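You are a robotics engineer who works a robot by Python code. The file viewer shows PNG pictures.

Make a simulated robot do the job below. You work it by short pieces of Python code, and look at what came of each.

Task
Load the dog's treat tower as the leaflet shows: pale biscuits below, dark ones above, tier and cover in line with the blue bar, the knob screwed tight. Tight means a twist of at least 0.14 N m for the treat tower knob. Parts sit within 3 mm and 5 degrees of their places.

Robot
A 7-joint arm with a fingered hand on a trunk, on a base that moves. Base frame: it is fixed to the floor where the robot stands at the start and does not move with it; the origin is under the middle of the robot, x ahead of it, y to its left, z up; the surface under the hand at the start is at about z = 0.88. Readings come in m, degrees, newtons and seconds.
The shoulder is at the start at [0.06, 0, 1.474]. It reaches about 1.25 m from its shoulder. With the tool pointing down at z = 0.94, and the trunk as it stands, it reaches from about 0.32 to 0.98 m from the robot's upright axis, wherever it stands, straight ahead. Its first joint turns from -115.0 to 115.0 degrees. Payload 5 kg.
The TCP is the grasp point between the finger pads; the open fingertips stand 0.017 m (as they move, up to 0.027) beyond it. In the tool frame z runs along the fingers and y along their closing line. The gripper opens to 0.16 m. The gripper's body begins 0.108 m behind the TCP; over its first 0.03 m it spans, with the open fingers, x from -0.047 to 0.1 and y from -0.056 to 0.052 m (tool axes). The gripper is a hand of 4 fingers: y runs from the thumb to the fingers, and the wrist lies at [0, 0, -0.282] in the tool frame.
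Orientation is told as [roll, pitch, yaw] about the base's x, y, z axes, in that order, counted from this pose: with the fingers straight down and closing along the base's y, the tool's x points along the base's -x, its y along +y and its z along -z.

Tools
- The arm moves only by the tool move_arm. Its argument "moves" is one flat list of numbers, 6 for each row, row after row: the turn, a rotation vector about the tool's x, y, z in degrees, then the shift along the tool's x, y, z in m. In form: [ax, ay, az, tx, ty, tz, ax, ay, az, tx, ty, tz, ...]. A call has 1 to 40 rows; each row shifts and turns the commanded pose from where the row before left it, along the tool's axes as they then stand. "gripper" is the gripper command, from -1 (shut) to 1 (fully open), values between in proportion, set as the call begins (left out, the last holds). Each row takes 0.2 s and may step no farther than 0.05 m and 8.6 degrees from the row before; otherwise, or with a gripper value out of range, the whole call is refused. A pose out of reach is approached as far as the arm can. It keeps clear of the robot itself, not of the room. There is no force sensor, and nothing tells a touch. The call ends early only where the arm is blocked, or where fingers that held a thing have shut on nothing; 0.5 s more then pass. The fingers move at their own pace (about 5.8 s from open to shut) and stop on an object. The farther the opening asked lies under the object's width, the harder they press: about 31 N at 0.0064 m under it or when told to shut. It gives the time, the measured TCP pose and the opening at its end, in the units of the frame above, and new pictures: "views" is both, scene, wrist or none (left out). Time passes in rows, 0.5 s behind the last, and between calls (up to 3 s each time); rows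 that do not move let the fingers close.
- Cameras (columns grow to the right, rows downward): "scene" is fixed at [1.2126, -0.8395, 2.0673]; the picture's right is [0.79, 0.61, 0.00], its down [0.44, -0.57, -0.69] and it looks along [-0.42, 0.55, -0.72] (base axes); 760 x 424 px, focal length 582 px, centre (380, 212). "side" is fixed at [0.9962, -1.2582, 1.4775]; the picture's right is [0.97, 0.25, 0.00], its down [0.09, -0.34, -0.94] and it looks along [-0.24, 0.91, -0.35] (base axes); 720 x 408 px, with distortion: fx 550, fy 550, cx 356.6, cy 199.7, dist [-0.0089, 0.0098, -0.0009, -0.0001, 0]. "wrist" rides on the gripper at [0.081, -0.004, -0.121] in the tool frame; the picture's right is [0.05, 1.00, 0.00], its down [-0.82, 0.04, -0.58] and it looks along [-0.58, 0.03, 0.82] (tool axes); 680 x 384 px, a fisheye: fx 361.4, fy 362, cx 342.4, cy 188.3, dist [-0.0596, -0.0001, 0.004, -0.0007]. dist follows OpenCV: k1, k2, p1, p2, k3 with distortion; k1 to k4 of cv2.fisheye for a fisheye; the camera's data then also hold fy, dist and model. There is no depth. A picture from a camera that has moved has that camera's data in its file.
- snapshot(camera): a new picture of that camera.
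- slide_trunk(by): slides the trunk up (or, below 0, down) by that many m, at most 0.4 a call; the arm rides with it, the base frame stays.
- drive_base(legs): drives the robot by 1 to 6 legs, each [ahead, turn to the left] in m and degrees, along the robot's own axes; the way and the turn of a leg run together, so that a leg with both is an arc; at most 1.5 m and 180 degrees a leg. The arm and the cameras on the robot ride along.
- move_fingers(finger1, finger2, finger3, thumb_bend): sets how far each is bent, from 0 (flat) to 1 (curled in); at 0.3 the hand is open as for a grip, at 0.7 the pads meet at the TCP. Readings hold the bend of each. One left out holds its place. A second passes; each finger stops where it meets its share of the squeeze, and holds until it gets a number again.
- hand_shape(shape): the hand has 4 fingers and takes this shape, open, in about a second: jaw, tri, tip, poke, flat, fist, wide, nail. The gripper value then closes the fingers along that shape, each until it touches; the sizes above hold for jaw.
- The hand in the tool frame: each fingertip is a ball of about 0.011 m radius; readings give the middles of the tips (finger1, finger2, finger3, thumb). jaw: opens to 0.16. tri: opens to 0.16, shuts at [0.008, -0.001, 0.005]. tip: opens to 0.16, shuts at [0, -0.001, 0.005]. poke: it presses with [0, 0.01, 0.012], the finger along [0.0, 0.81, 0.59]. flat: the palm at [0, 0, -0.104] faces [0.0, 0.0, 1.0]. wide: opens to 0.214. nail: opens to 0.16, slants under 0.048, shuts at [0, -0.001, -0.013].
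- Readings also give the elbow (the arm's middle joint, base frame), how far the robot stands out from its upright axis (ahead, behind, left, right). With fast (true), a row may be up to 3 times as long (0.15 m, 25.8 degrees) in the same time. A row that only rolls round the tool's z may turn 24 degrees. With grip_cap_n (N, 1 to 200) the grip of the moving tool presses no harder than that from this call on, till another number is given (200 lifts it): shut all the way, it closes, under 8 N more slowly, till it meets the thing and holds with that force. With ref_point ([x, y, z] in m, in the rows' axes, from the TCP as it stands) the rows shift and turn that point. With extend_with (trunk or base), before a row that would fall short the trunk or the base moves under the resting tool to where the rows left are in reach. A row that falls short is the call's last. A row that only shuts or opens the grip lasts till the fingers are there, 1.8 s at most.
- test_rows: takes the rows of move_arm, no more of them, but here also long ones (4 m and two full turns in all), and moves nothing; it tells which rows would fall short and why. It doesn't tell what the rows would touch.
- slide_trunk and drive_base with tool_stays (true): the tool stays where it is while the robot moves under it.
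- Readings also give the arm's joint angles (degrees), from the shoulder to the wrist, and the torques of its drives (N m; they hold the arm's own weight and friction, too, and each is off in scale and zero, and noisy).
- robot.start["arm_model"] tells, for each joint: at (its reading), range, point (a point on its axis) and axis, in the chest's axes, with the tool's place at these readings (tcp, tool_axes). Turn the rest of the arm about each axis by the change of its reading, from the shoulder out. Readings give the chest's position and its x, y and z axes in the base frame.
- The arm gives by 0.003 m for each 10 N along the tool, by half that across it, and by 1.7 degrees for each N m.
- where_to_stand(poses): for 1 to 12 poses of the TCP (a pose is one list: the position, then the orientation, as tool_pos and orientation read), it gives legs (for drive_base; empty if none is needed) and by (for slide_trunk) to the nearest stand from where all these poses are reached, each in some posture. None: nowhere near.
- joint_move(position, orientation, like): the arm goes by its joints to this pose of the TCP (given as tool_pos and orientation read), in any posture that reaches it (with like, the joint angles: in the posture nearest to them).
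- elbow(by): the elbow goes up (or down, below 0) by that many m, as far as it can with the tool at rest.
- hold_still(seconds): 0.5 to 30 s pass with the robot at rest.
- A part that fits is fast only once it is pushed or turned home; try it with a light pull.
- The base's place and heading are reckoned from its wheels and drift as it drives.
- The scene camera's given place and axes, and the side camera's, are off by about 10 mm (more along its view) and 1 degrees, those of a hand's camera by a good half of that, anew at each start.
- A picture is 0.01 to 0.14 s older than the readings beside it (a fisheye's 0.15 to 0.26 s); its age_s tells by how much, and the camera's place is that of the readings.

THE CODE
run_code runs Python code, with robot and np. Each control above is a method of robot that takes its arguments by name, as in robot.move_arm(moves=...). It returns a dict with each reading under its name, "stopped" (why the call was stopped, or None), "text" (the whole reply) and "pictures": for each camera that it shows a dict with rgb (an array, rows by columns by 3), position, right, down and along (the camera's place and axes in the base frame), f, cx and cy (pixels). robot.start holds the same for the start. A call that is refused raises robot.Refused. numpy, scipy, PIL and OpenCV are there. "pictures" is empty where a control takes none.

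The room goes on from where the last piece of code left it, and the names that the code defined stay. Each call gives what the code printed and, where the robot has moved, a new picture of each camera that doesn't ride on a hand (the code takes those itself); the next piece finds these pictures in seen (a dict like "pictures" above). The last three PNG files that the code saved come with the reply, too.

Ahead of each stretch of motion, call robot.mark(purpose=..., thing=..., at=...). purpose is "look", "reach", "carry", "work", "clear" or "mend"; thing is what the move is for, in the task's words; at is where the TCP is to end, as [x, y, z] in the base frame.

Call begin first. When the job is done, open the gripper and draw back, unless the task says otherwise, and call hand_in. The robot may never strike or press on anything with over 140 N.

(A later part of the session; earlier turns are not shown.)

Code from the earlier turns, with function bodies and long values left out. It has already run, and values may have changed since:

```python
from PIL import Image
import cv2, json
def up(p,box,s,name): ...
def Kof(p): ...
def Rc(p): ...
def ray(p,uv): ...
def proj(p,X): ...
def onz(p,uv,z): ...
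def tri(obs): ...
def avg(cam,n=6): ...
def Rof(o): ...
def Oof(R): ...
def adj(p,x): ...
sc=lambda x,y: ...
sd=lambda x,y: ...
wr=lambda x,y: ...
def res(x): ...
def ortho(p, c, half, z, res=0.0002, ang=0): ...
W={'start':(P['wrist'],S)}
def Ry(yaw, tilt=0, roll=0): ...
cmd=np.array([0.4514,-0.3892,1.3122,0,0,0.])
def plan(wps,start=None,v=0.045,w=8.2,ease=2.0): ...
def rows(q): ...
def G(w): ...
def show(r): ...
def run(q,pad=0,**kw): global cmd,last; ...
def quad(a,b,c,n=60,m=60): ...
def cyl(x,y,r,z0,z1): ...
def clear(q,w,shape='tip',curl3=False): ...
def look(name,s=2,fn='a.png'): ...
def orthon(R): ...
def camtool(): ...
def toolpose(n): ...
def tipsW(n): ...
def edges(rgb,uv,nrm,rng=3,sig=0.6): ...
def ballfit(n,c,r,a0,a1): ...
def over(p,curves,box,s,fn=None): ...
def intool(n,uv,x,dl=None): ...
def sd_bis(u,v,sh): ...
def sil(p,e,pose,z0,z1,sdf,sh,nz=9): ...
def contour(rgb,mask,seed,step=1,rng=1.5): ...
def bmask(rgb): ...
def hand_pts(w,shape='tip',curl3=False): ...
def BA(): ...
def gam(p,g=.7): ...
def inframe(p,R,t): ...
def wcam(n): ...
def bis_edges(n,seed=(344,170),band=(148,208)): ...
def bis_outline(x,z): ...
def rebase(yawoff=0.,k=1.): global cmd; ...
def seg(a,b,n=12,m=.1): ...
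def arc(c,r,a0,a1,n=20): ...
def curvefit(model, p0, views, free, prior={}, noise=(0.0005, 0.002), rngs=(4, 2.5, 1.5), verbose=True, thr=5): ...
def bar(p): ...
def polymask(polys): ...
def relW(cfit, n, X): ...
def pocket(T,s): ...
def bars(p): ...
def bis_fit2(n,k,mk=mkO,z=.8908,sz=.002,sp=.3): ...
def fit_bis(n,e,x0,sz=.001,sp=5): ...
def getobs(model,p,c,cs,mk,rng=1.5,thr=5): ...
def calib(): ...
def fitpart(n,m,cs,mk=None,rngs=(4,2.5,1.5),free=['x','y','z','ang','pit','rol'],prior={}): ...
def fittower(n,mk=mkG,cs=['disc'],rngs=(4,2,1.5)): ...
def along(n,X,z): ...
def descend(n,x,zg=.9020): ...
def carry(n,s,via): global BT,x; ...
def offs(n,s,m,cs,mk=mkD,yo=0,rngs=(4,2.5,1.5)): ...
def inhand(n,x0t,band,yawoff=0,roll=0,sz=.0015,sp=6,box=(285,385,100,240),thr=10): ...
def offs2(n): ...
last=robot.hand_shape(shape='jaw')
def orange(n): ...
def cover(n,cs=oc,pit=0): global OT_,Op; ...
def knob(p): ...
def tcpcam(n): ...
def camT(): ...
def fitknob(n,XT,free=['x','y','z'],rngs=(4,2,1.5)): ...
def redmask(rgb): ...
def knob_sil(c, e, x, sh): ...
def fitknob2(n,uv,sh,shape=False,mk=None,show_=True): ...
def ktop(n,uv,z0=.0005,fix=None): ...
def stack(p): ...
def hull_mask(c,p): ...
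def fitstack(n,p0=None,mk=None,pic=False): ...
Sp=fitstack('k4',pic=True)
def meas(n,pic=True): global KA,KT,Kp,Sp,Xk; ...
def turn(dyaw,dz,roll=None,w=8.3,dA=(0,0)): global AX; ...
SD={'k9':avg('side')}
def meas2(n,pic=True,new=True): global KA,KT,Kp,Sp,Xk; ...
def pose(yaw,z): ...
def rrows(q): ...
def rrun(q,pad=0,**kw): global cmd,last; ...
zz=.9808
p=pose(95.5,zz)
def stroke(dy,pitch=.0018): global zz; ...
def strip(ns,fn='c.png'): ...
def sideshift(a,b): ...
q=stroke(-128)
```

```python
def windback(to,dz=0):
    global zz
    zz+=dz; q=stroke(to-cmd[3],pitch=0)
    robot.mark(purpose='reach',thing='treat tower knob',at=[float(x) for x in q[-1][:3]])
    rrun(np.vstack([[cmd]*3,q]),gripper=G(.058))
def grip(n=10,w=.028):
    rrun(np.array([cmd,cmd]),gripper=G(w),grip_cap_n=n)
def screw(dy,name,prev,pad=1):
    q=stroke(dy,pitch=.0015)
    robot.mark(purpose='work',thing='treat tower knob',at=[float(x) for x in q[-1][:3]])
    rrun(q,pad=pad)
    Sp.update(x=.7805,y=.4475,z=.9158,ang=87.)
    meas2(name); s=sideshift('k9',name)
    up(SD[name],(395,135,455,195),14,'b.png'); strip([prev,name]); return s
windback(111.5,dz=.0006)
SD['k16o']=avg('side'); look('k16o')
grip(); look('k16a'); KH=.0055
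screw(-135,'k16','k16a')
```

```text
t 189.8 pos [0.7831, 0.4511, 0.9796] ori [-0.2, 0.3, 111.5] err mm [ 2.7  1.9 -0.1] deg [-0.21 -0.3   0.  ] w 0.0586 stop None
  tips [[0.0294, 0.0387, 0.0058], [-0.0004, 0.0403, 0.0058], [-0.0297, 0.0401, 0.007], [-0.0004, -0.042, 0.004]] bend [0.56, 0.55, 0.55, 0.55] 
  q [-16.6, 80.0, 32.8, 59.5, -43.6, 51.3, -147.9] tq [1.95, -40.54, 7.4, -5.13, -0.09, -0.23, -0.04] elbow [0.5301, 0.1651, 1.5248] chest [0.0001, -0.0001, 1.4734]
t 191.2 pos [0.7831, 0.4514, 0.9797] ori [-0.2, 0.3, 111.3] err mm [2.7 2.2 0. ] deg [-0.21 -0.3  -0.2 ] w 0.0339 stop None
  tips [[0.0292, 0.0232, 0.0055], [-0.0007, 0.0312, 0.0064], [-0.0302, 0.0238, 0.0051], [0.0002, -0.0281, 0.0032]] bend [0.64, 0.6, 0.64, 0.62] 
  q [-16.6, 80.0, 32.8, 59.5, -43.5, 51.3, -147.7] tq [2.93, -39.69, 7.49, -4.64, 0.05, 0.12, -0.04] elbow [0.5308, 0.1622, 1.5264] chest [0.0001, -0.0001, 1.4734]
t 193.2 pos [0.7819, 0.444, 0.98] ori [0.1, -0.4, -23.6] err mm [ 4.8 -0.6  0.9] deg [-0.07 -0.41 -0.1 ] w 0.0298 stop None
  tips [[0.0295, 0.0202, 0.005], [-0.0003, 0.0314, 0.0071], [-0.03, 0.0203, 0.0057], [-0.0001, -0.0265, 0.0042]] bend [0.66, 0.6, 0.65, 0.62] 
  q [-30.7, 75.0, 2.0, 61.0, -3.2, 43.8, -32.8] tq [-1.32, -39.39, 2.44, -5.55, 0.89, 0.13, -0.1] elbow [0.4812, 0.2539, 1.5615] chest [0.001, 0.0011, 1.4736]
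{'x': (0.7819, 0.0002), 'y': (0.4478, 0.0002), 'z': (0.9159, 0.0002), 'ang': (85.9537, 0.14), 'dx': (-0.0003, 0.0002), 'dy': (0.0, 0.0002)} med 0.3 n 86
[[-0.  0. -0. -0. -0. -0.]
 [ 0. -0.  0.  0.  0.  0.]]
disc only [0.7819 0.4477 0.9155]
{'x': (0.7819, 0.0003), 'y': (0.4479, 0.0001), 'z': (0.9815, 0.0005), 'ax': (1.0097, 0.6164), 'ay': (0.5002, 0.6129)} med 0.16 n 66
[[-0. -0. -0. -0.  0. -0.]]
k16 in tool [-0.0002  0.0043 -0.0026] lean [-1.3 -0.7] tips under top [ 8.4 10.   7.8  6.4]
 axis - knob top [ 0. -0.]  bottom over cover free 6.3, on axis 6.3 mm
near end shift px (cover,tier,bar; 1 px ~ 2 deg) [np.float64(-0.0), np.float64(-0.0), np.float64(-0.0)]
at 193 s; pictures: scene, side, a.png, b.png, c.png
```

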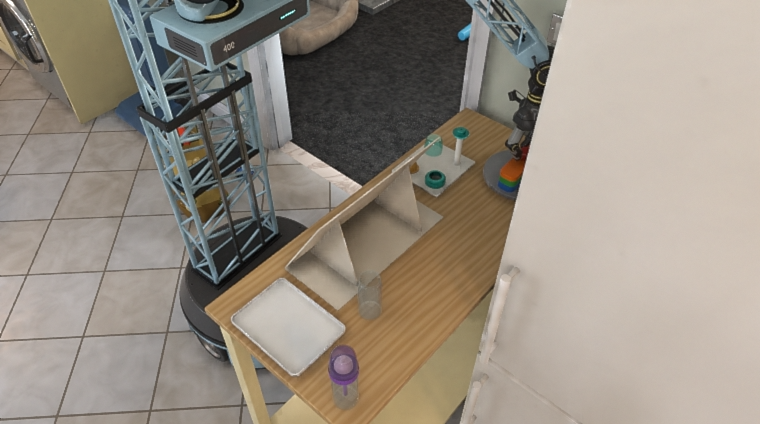

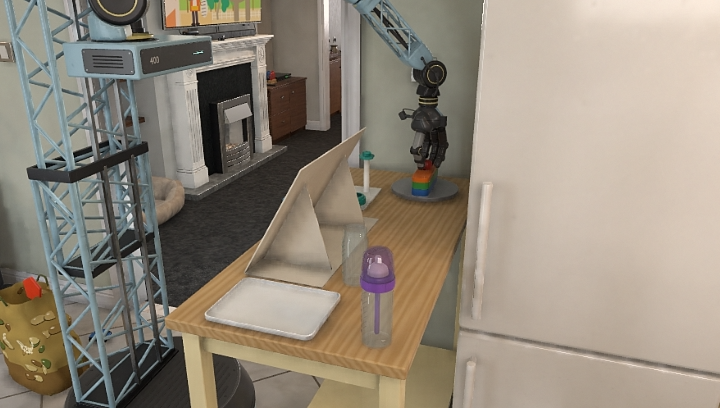

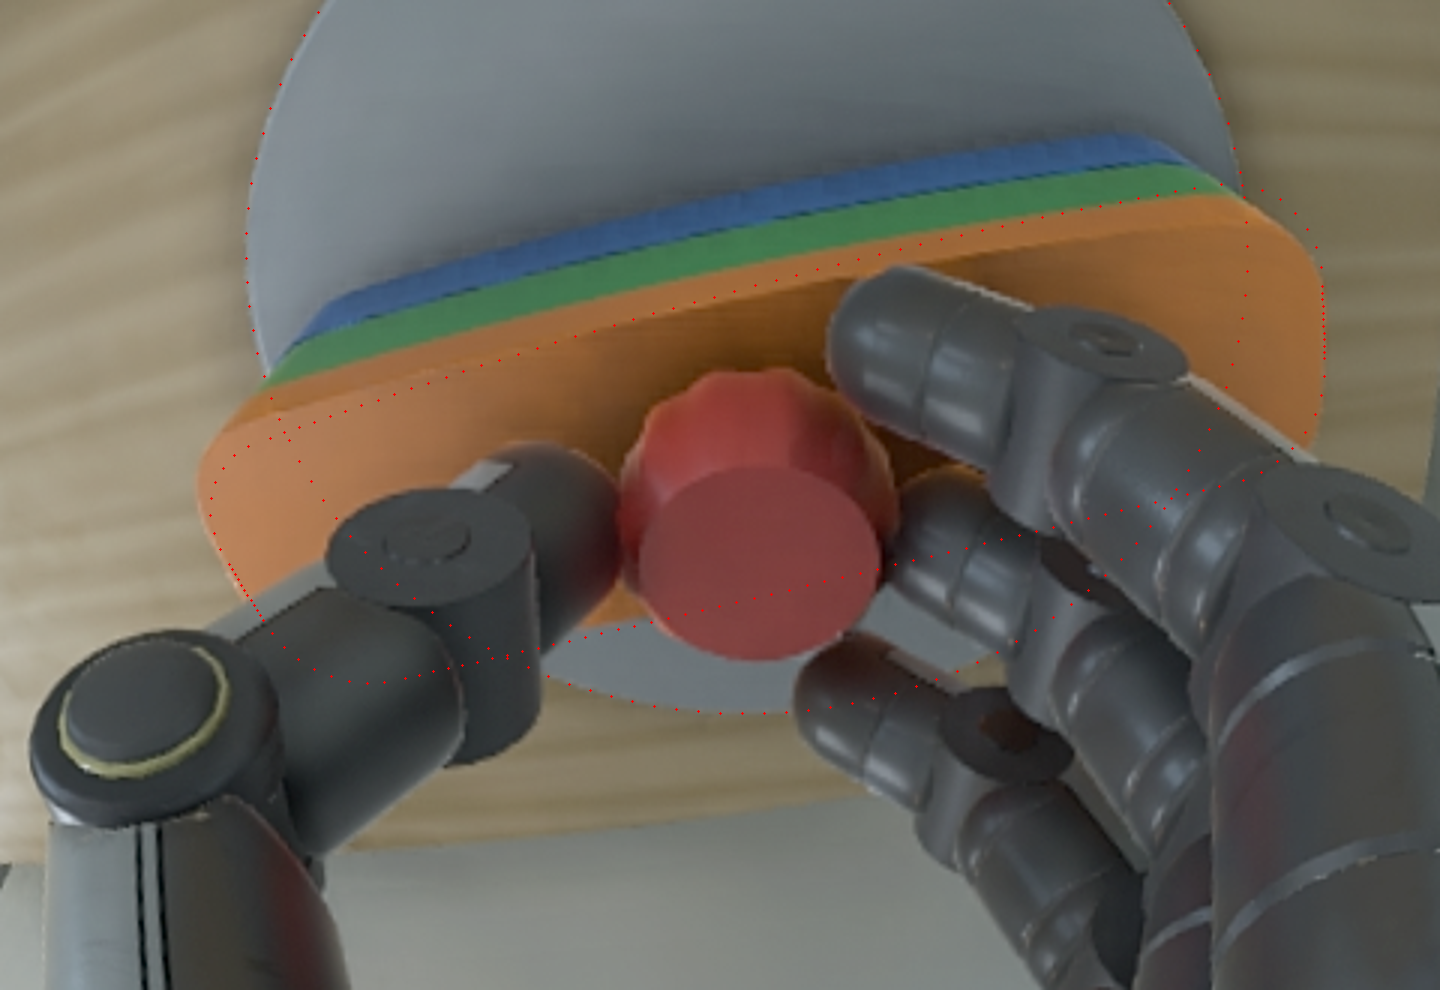

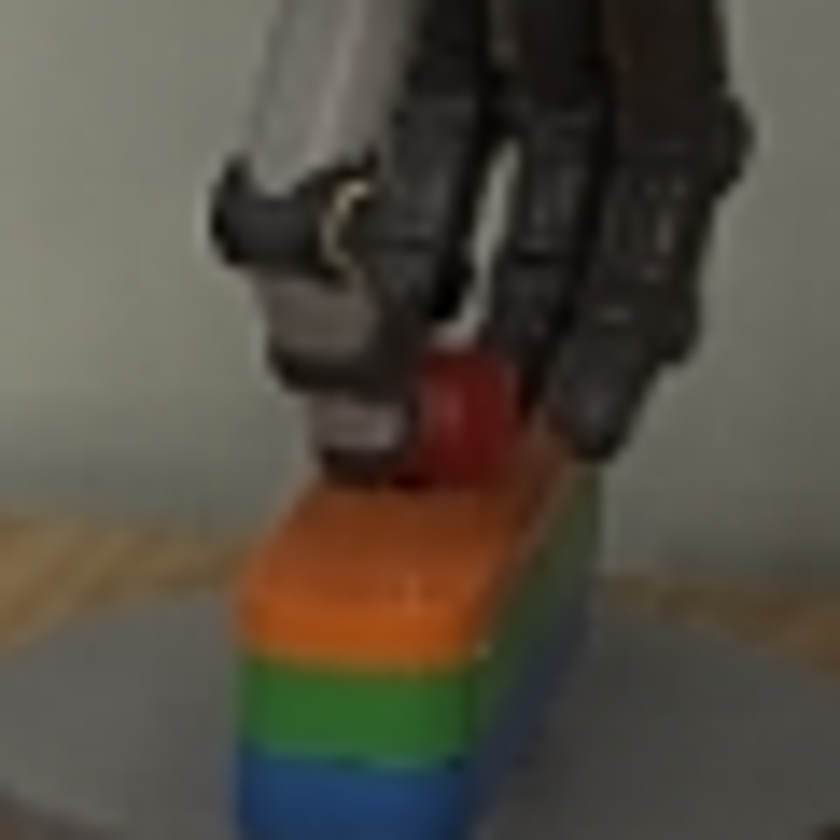

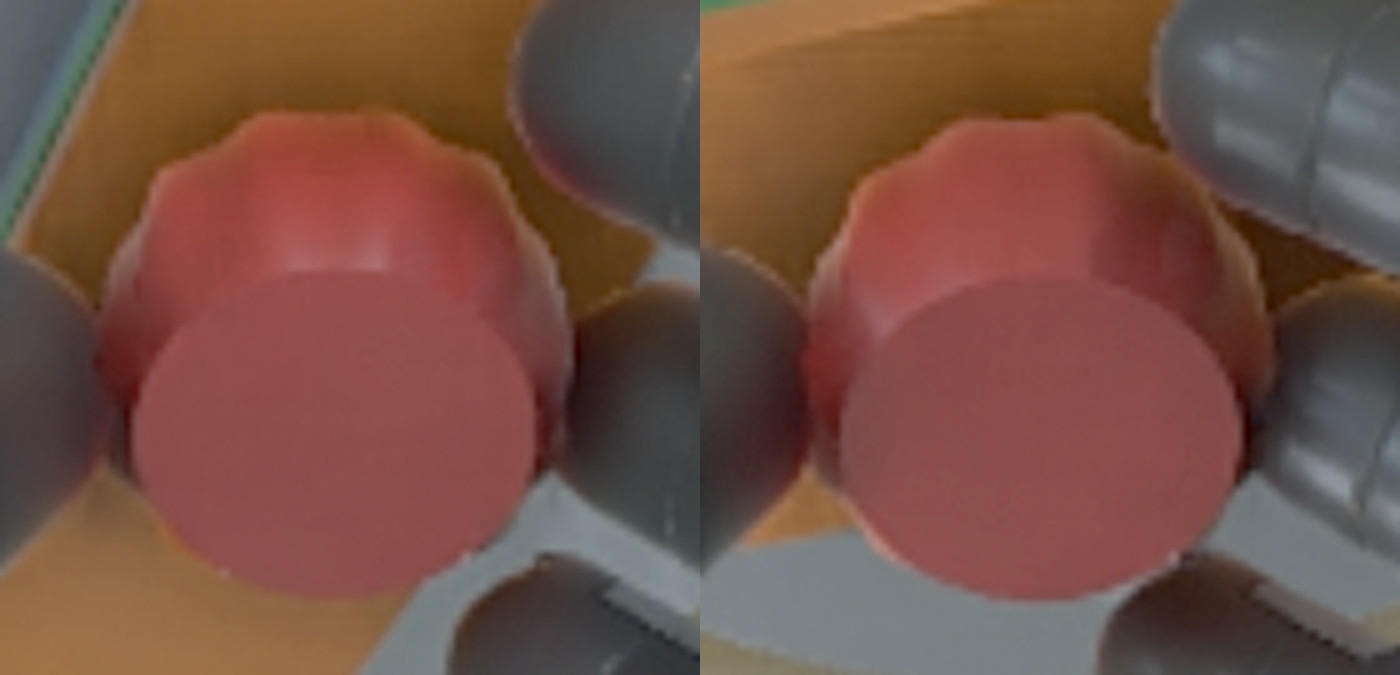

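```python
KH=.005
screw(-105,'k17','k16')
def ktopside(n,cols=(425,429)):
    a=SD[n]['rgb'][155:165,cols[0]:cols[1]].astype(float).mean(1); r=(a[:,0]-a[:,1])/a.sum(1)
    return np.round(r,3)
for n in ('k11','k12','k15','k16o'): print(n,ktopside(n))
```

```text
t 195.0 pos [0.7764, 0.4491, 0.9791] ori [0.4, -0.1, -129.1] err mm [1.3 0.  0.4] deg [-0.33 -0.25 -0.6 ] w 0.0294 stop None
  tips [[0.0297, 0.0212, 0.0047], [-0.0006, 0.0313, 0.0074], [-0.0299, 0.0219, 0.005], [-0.0001, -0.0265, 0.0042]] bend [0.65, 0.59, 0.65, 0.63] 
  q [-41.2, 76.5, -18.2, 60.7, 24.5, 46.1, 58.3] tq [0.22, -40.26, -2.97, -7.63, 0.5, -0.51, -0.12] elbow [0.4392, 0.3149, 1.5521] chest [0.0008, 0.001, 1.4736]
{'x': (0.7803, 0.0002), 'y': (0.4458, 0.0002), 'z': (0.9167, 0.0002), 'ang': (87.3186, 0.1147), 'dx': (0.0002, 0.0002), 'dy': (-0.0001, 0.0003)} med 0.59 n 97
[[ 0.  0. -0. -0.  0.  0.]
 [-0. -0.  0.  0.  0.  0.]]
disc only [0.7802 0.4457 0.9159]
{'x': (0.7801, 0.0002), 'y': (0.445, 0.0003), 'z': (0.9805, 0.0005), 'ax': (-0.066, 0.6324), 'ay': (0.4151, 0.6261)} med 0.14 n 65
[[ 0.  0.  0.  0.  0. -0.]]
k17 in tool [-0.0006  0.0052 -0.0014] lean [0.3 0.6] tips under top [5.8 8.6 6.4 5.9]
 axis - knob top [0.0003 0.0008]  bottom over cover free 4.5, on axis 5.6 mm
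near end shift px (cover,tier,bar; 1 px ~ 2 deg) [np.float64(-0.1), np.float64(-0.0), np.float64(-0.0)]
k11 [0.001 0.003 0.013 0.043 0.144 0.255 0.327 0.34  0.327 0.36 ]
k12 [0.002 0.005 0.016 0.055 0.173 0.295 0.366 0.389 0.404 0.441]
k15 [-0.001  0.001  0.007  0.025  0.078  0.195  0.263  0.356  0.355  0.365]
k16o [0.    0.001 0.007 0.025 0.081 0.212 0.305 0.385 0.423 0.445]
at 195 s; pictures: scene, side, a.png, b.png, c.png
```

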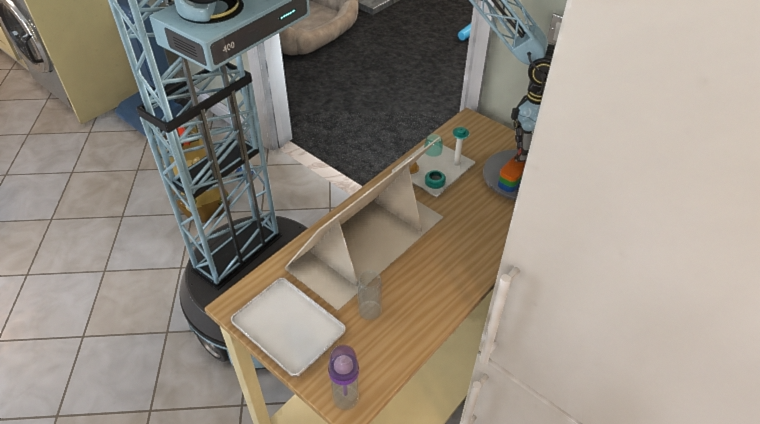

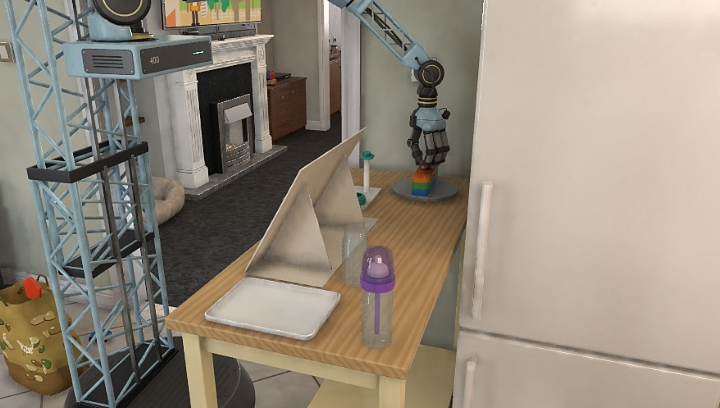

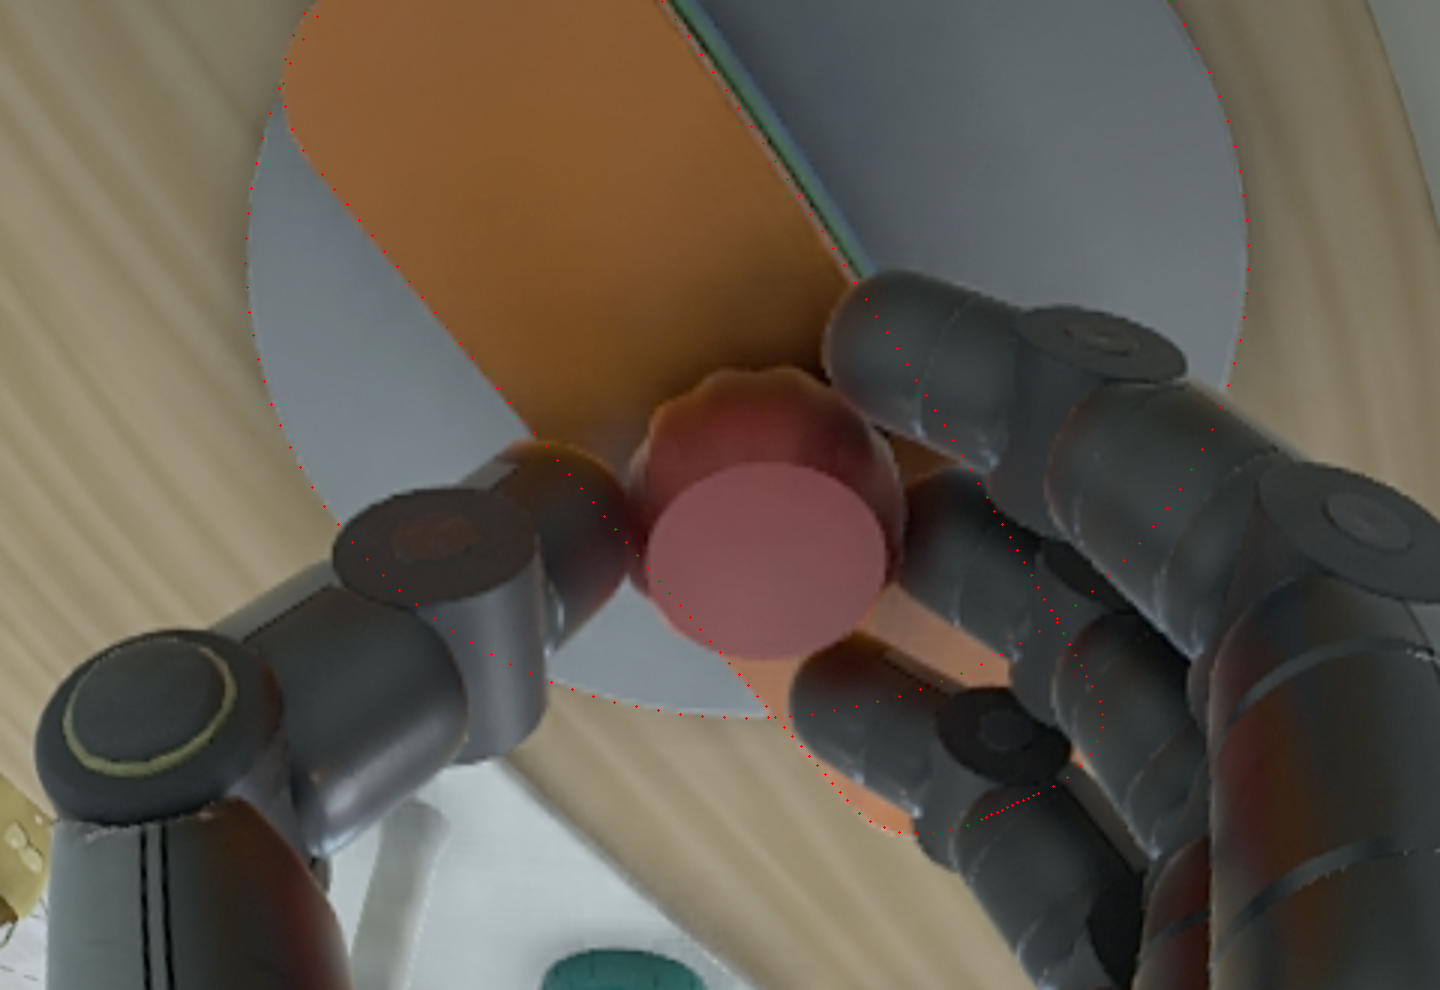

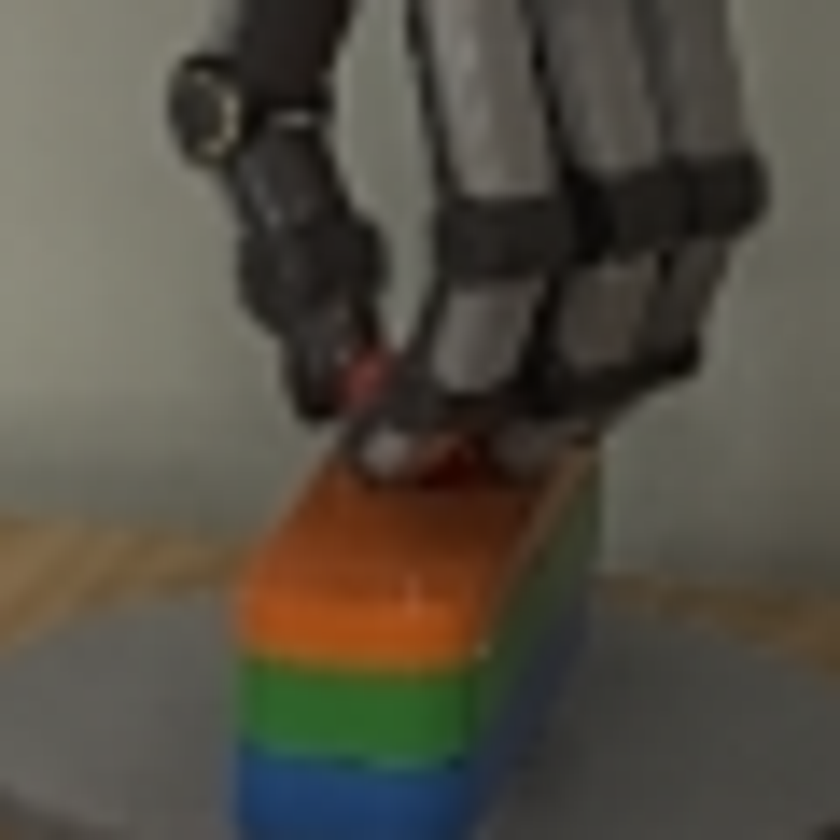

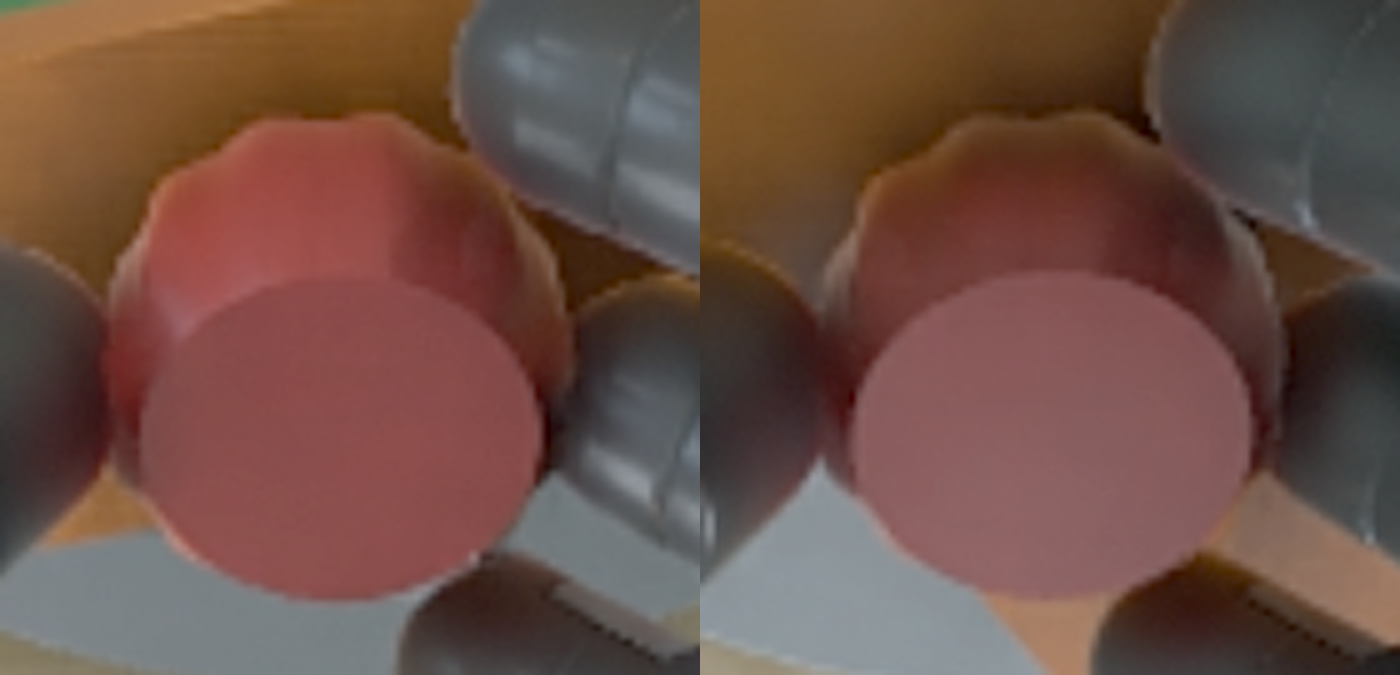

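```python
KH=.0045
print(last["joints allow a turn about the tool's z of"])
screw(-124,'k18','k17')
print(ktopside('k18'))
```

```text
[130.0, -270.0]
t 197.2 pos [0.7817, 0.4497, 0.9797] ori [0.0, 0.1, 107.3] err mm [1.2 0.7 1.5] deg [-0.1  -0.03 -0.2 ] w 0.0294 stop None
  tips [[0.0298, 0.0218, 0.0048], [0.0002, 0.0299, 0.007], [-0.03, 0.0218, 0.0052], [0.0003, -0.0285, 0.0036]] bend [0.65, 0.6, 0.64, 0.63] 
  q [-53.6, 85.5, -48.8, 59.4, 61.7, 58.2, 166.7] tq [1.69, -38.79, -9.99, -2.0, -0.4, 0.14, -0.05] elbow [0.3834, 0.3838, 1.4848] chest [0.0011, 0.001, 1.4739]
{'x': (0.779, 0.0001), 'y': (0.4499, 0.0002), 'z': (0.9161, 0.0002), 'ang': (87.1972, 0.0691), 'dx': (0.0001, 0.0002), 'dy': (-0.0003, 0.0003)} med 0.27 n 118
[[-0.  0. -0. -0. -0. -0.]
 [ 0. -0.  0.  0. -0. -0.]]
disc only [0.7791 0.4496 0.9155]
{'x': (0.7787, 0.0001), 'y': (0.4495, 0.0003), 'z': (0.9802, 0.0005), 'ax': (-1.2669, 0.6223), 'ay': (0.7717, 0.6418)} med 0.17 n 63
[[-0. -0. -0.  0. -0.  0.]]
k18 in tool [ 0.0004  0.0031 -0.002 ] lean [-0.8 -1.3] tips under top [7.7 9.6 7.2 4.9]
 axis - knob top [0.0002 0.0004]  bottom over cover free 4.7, on axis 4.3 mm
near end shift px (cover,tier,bar; 1 px ~ 2 deg) [np.float64(-0.0), np.float64(-0.0), np.float64(-0.0)]
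[0.002 0.005 0.005 0.014 0.043 0.129 0.231 0.318 0.391 0.403]
at 197 s; pictures: scene, side, a.png, b.png, c.png
```

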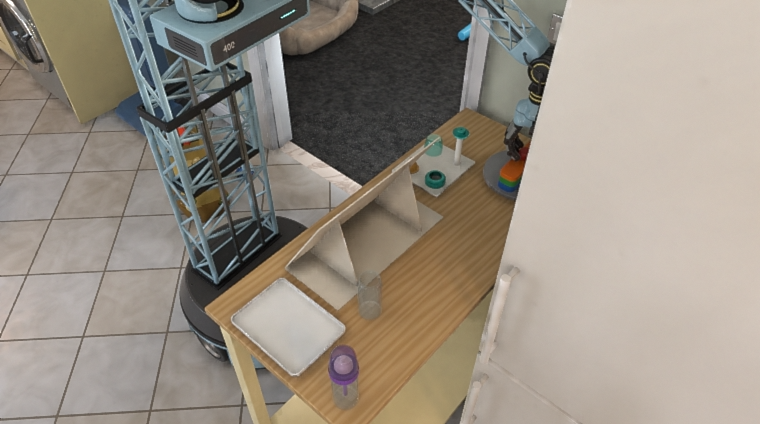

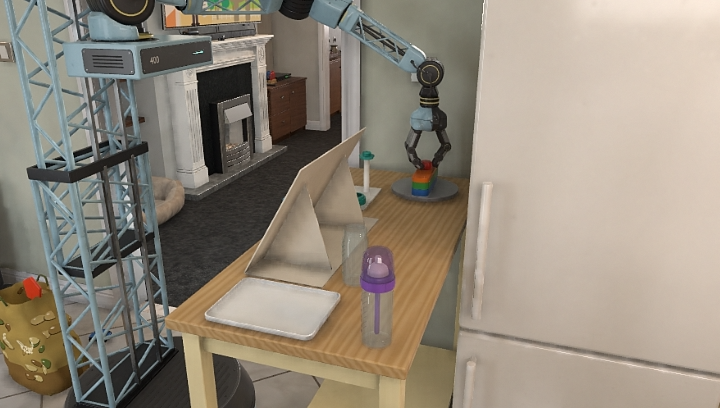

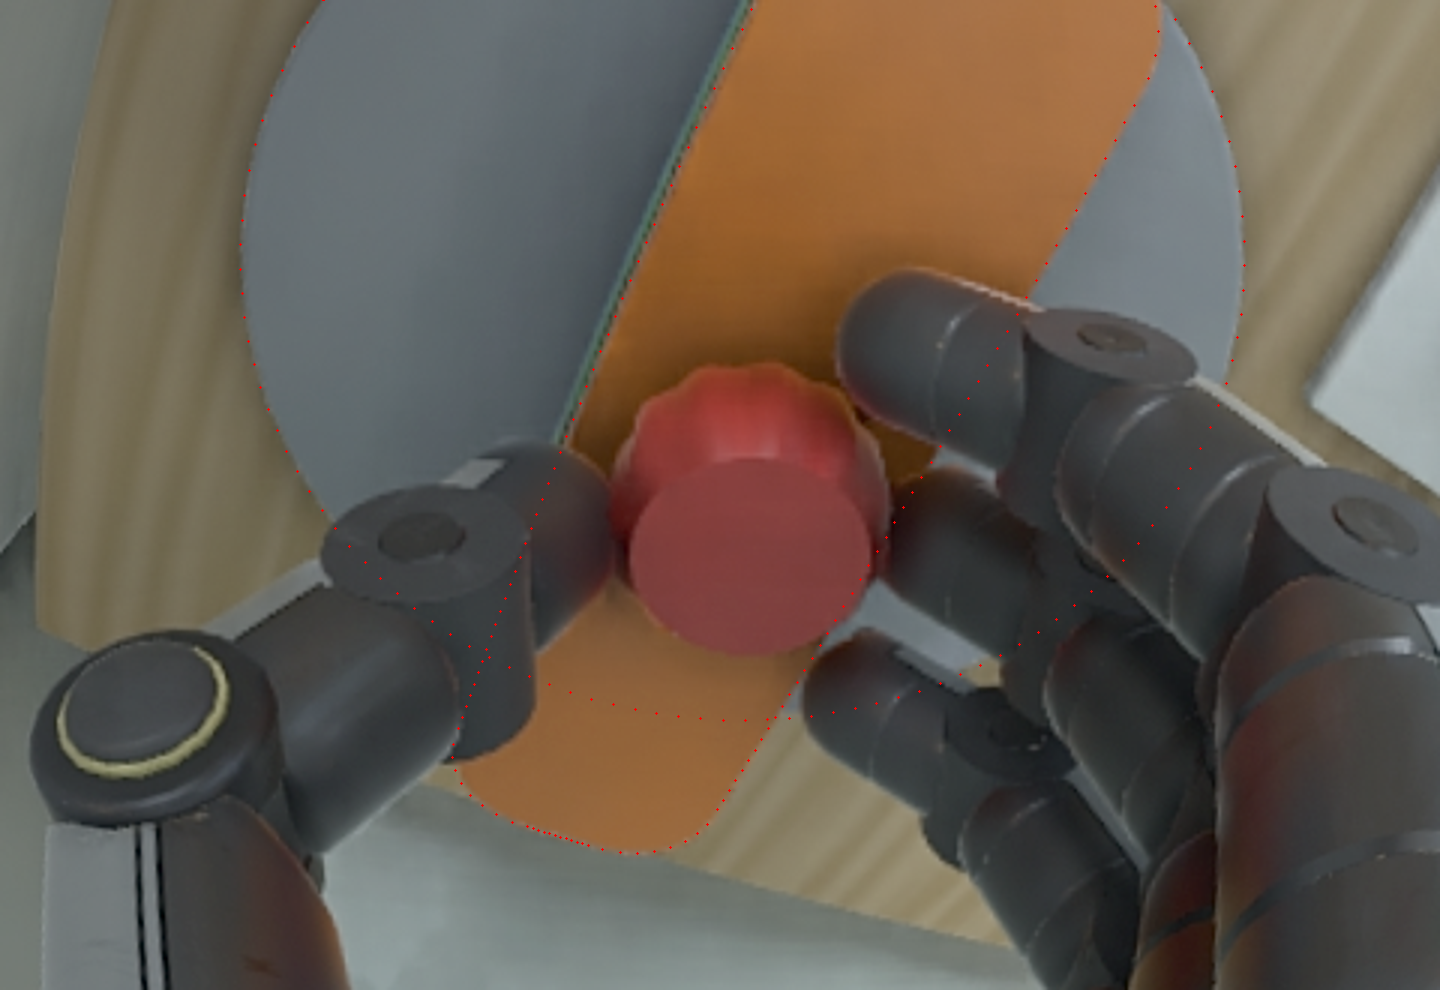

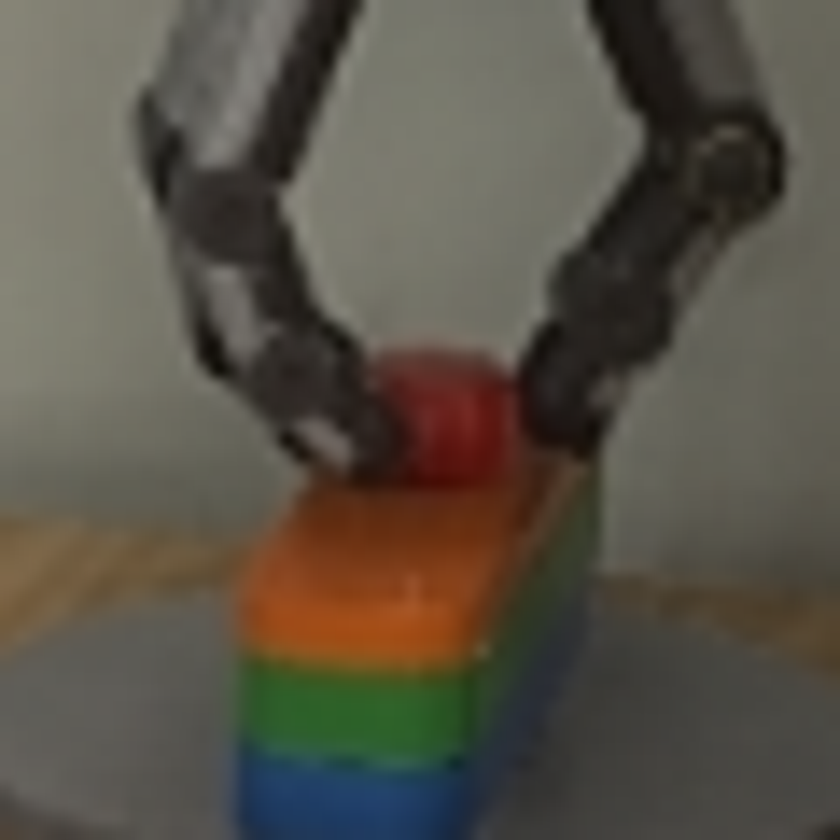

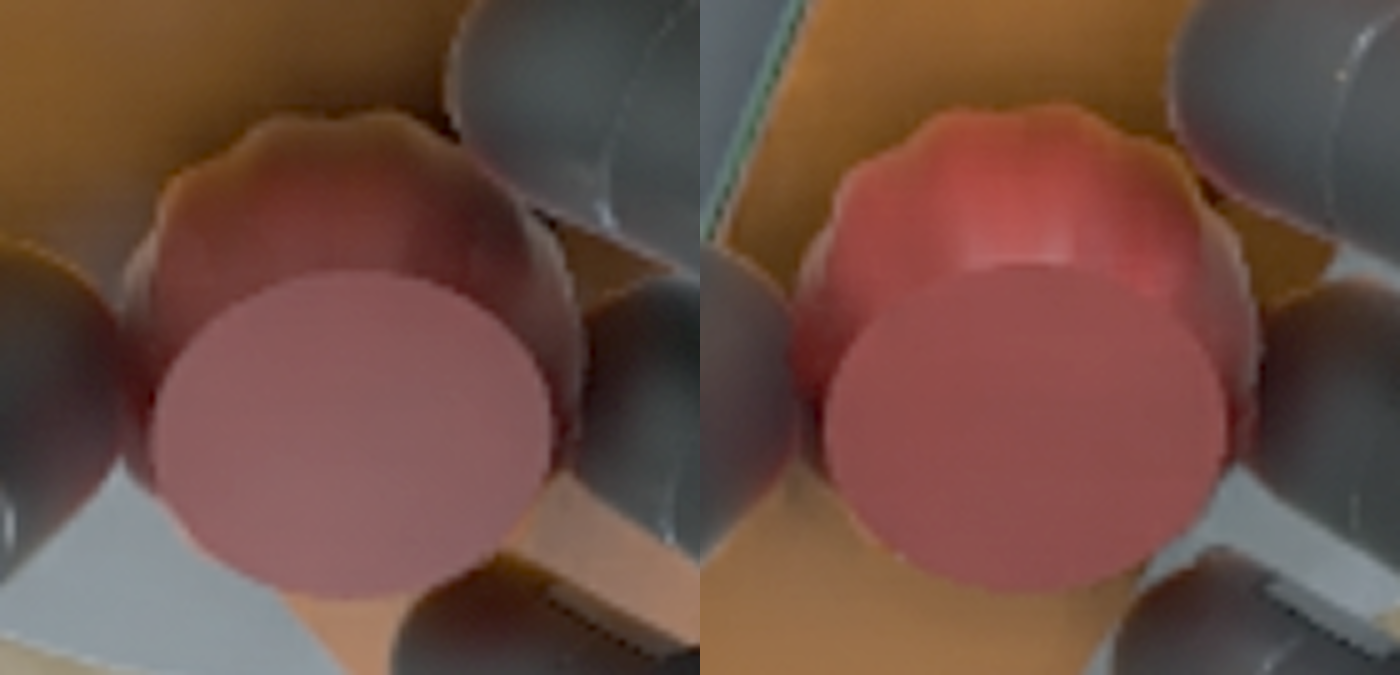

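```python
windback(cmd[3]+360,dz=0.)
SD['k19o']=avg('side'); look('k19o')
grip(); look('k19a'); KH=.004
screw(-75,'k19','k19a')
print(ktopside('k19o'),ktopside('k19'))
```

```text
t 203.2 pos [0.7823, 0.4511, 0.9767] ori [-0.1, 0.3, 107.7] err mm [ 1.8  2.1 -1.5] deg [-0.26 -0.19  0.2 ] w 0.0576 stop None
  tips [[0.0301, 0.0393, 0.0055], [-0.0002, 0.0382, 0.0057], [-0.0299, 0.0397, 0.0054], [-0.0002, -0.0406, 0.0043]] bend [0.56, 0.56, 0.56, 0.56] 
  q [-15.6, 81.1, 35.5, 59.2, -46.8, 52.5, -142.8] tq [3.02, -40.46, 8.09, -3.64, -0.02, -0.24, -0.08] elbow [0.5339, 0.1566, 1.5184] chest [0.0009, 0.0014, 1.4734]
t 205.0 pos [0.7833, 0.4509, 0.9774] ori [0.0, 0.2, 107.3] err mm [ 2.8  1.9 -0.8] deg [-0.19 -0.06 -0.2 ] w 0.0332 stop None
  tips [[0.0295, 0.0235, 0.0051], [0.0003, 0.0306, 0.0069], [-0.0298, 0.0239, 0.005], [-0.0003, -0.0286, 0.0025]] bend [0.64, 0.6, 0.64, 0.62] 
  q [-15.5, 81.0, 35.5, 59.2, -46.7, 52.5, -142.6] tq [2.63, -40.84, 8.2, -3.96, 0.19, 0.03, -0.08] elbow [0.5335, 0.1579, 1.5154] chest [0.0012, 0.0013, 1.4734]
t 206.4 pos [0.7836, 0.4455, 0.9781] ori [-0.1, -0.4, 32.1] err mm [3.8 0.2 0.2] deg [ 0.13 -0.39 -0.4 ] w 0.0311 stop None
  tips [[0.03, 0.0218, 0.0052], [0.0003, 0.0306, 0.0069], [-0.0298, 0.0228, 0.0053], [-0.0001, -0.0266, 0.0037]] bend [0.65, 0.6, 0.64, 0.62] 
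  q [-20.2, 77.6, 23.6, 60.4, -32.3, 47.5, -73.5] tq [0.83, -40.06, 6.34, -3.46, 0.86, 1.01, -0.15] elbow [0.5174, 0.1879, 1.5424] chest [0.0008, 0.0004, 1.4736]
{'x': (0.782, 0.0002), 'y': (0.4497, 0.0003), 'z': (0.9164, 0.0002), 'ang': (84.0889, 0.1623), 'dx': (-0.0003, 0.0002), 'dy': (-0.0008, 0.0003)} med 0.13 n 103
[[-0. -0.  0.  0. -0. -0.]
 [ 0.  0. -0. -0.  0. -0.]]
disc only [0.7821 0.4499 0.9165]
{'x': (0.7816, 0.0003), 'y': (0.4499, 0.0002), 'z': (0.9807, 0.0005), 'ax': (-0.2458, 0.599), 'ay': (0.5492, 0.6099)} med 0.2 n 66
[[ 0.  0.  0.  0. -0.  0.]]
k19 in tool [-0.0002  0.0036 -0.0021] lean [-1.1 -0.3] tips under top [7.9 9.1 6.9 5.6]
 axis - knob top [ 0.0004 -0.0002]  bottom over cover free 5.0, on axis 4.7 mm
near end shift px (cover,tier,bar; 1 px ~ 2 deg) [np.float64(0.1), np.float64(0.1), np.float64(-0.0)]
[0.001 0.001 0.004 0.016 0.055 0.153 0.263 0.348 0.402 0.421] [0.023 0.021 0.021 0.034 0.083 0.169 0.257 0.284 0.262 0.221]
at 206 s; pictures: scene, side, a.png, b.png, c.png
```

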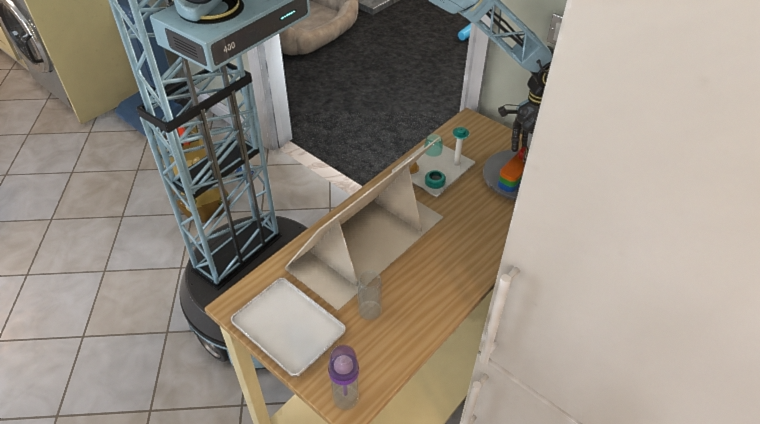

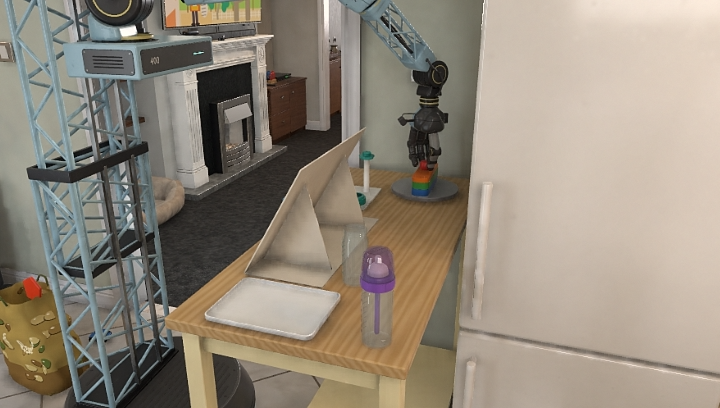

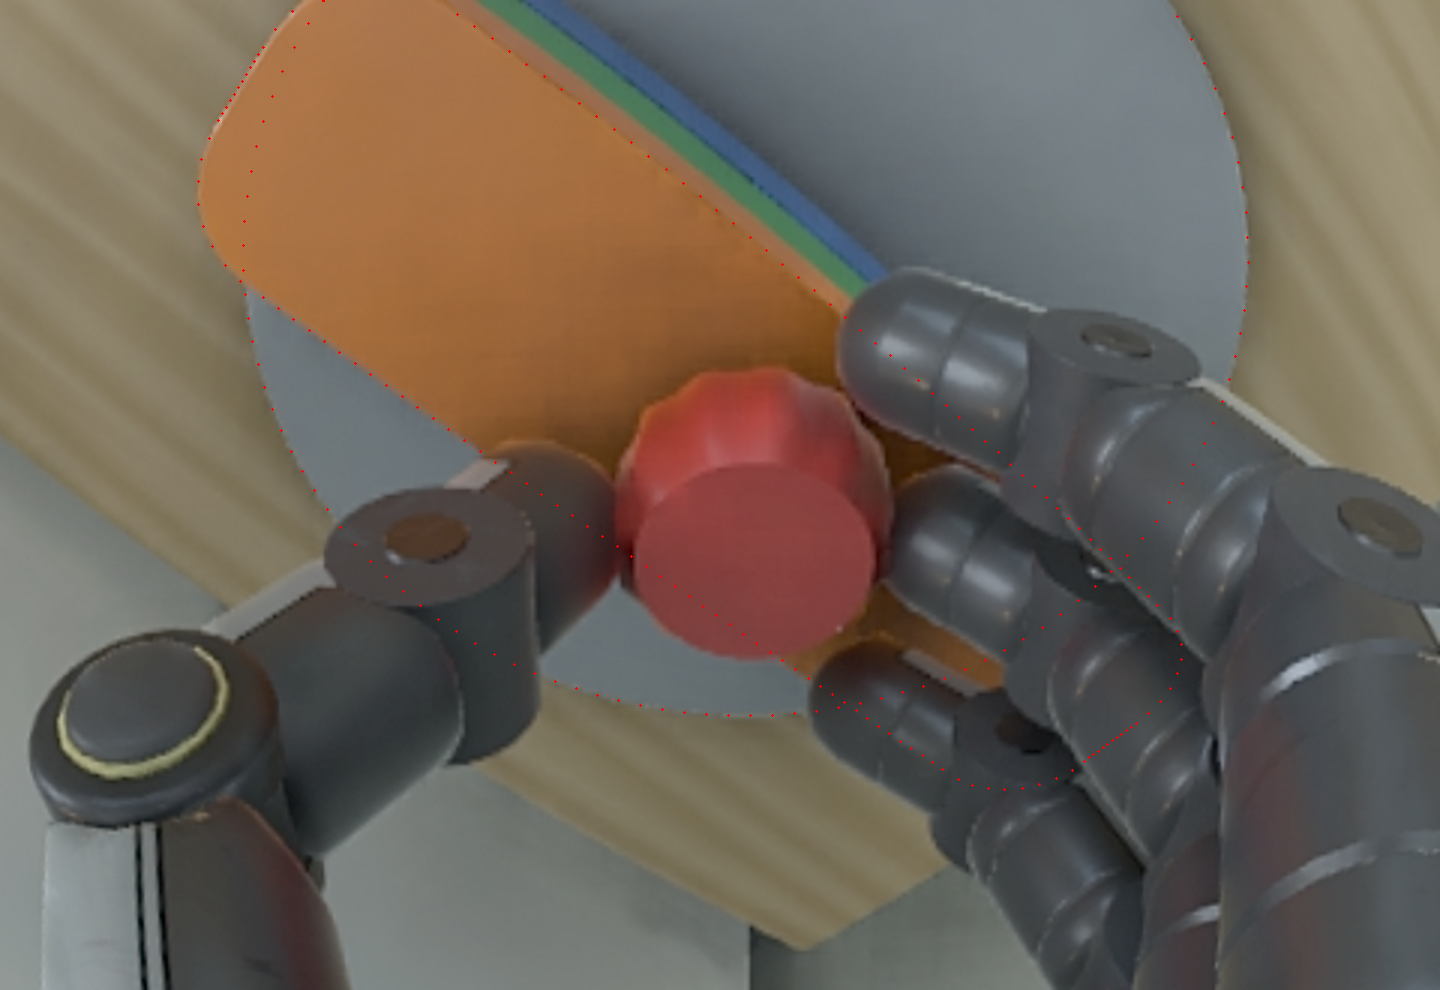

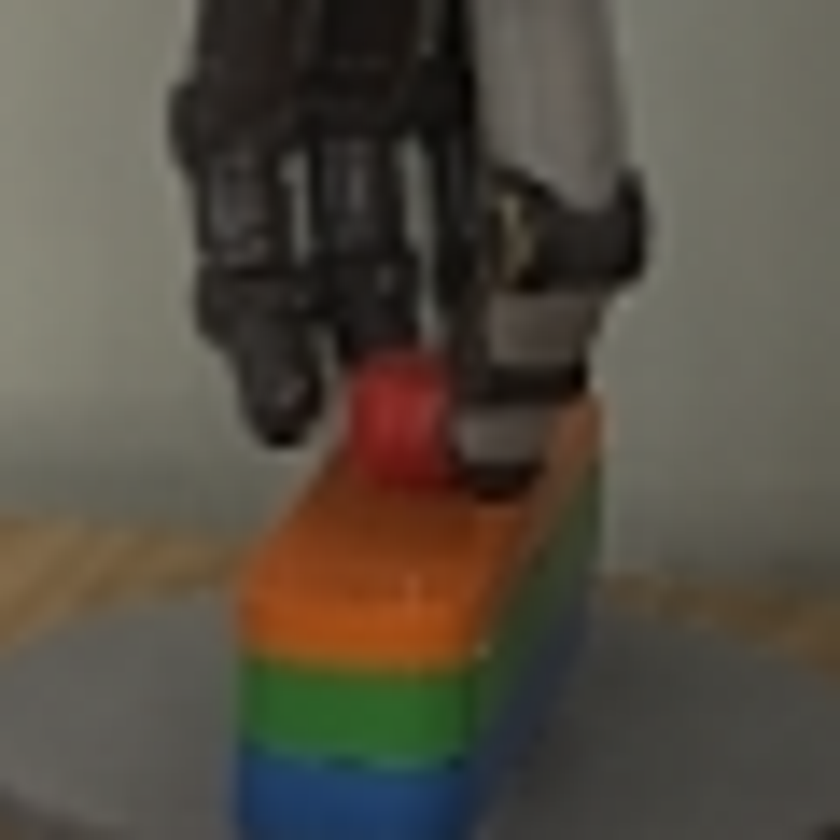

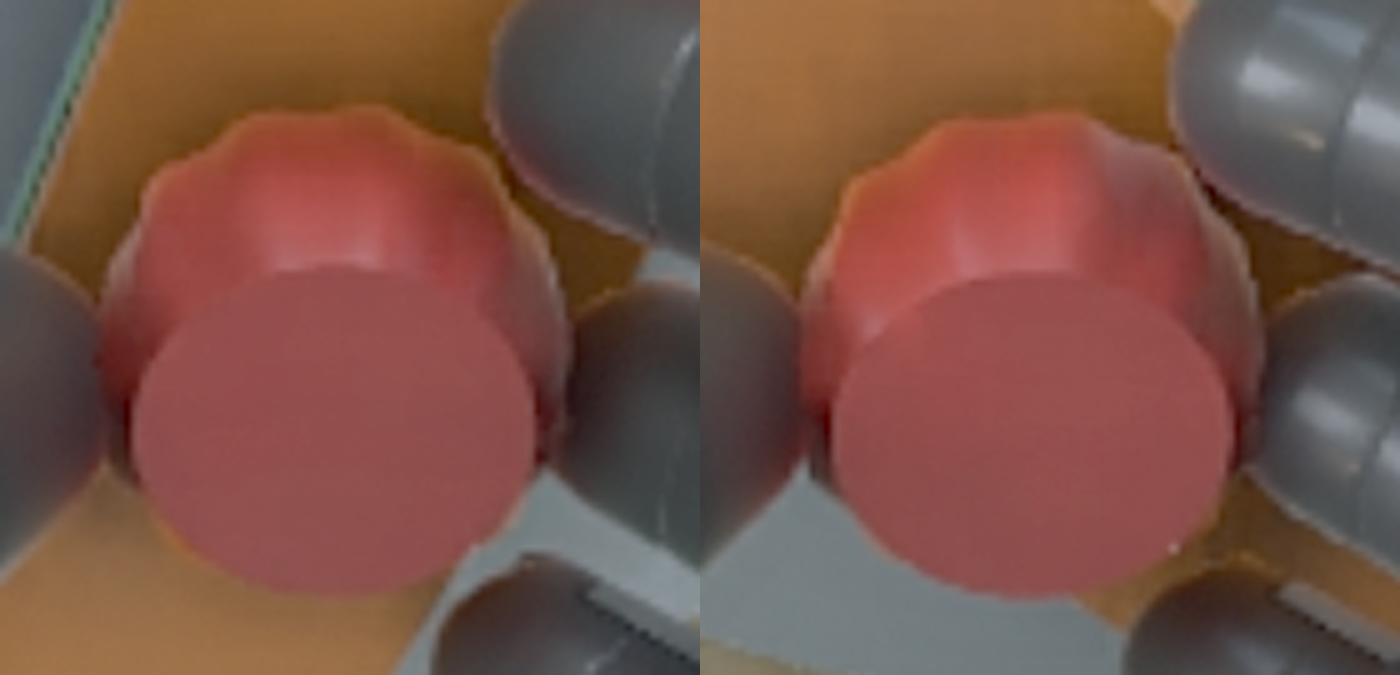

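```python
screw(-105,'k20','k19',pad=2)
```

```text
t 208.2 pos [0.7777, 0.445, 0.9767] ori [0.2, 0.0, -73.1] err mm [ 2.6 -1.2 -0.7] deg [ 0.06 -0.19 -0.6 ] w 0.0299 stop None
  tips [[0.03, 0.0218, 0.0052], [0.0002, 0.0313, 0.0071], [-0.0298, 0.0228, 0.0053], [-0.0001, -0.0266, 0.0037]] bend [0.65, 0.6, 0.64, 0.63] 
  q [-30.4, 75.0, 2.9, 61.1, -4.2, 43.8, 17.3] tq [-1.79, -40.51, 2.68, -7.21, 0.93, -0.4, -0.08] elbow [0.4843, 0.2514, 1.5592] chest [0.0003, -0.0, 1.4736]
{'x': (0.7823, 0.0002), 'y': (0.4468, 0.0003), 'z': (0.9162, 0.0002), 'ang': (86.9027, 0.0752), 'dx': (-0.0013, 0.0002), 'dy': (0.0004, 0.0004)} med 0.46 n 115
[[-0.  0. -0. -0. -0. -0.]
 [ 0. -0.  0.  0. -0. -0.]]
disc only [0.7819 0.4472 0.9152]
{'x': (0.7815, 0.0001), 'y': (0.4472, 0.0003), 'z': (0.9792, 0.0005), 'ax': (0.8105, 0.6285), 'ay': (-1.3592, 0.6143)} med 0.15 n 66
[[-0.  0.  0. -0.  0. -0.]]
k20 in tool [-0.0002  0.0042 -0.0021] lean [-0.5 -1.3] tips under top [7.9 9.8 7.6 5.1]
 axis - knob top [ 0.0008 -0.0004]  bottom over cover free 3.6, on axis 2.8 mm
near end shift px (cover,tier,bar; 1 px ~ 2 deg) [np.float64(-0.2), np.float64(-0.0), np.float64(-0.0)]
at 208 s; pictures: scene, side, a.png, b.png, c.png
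```

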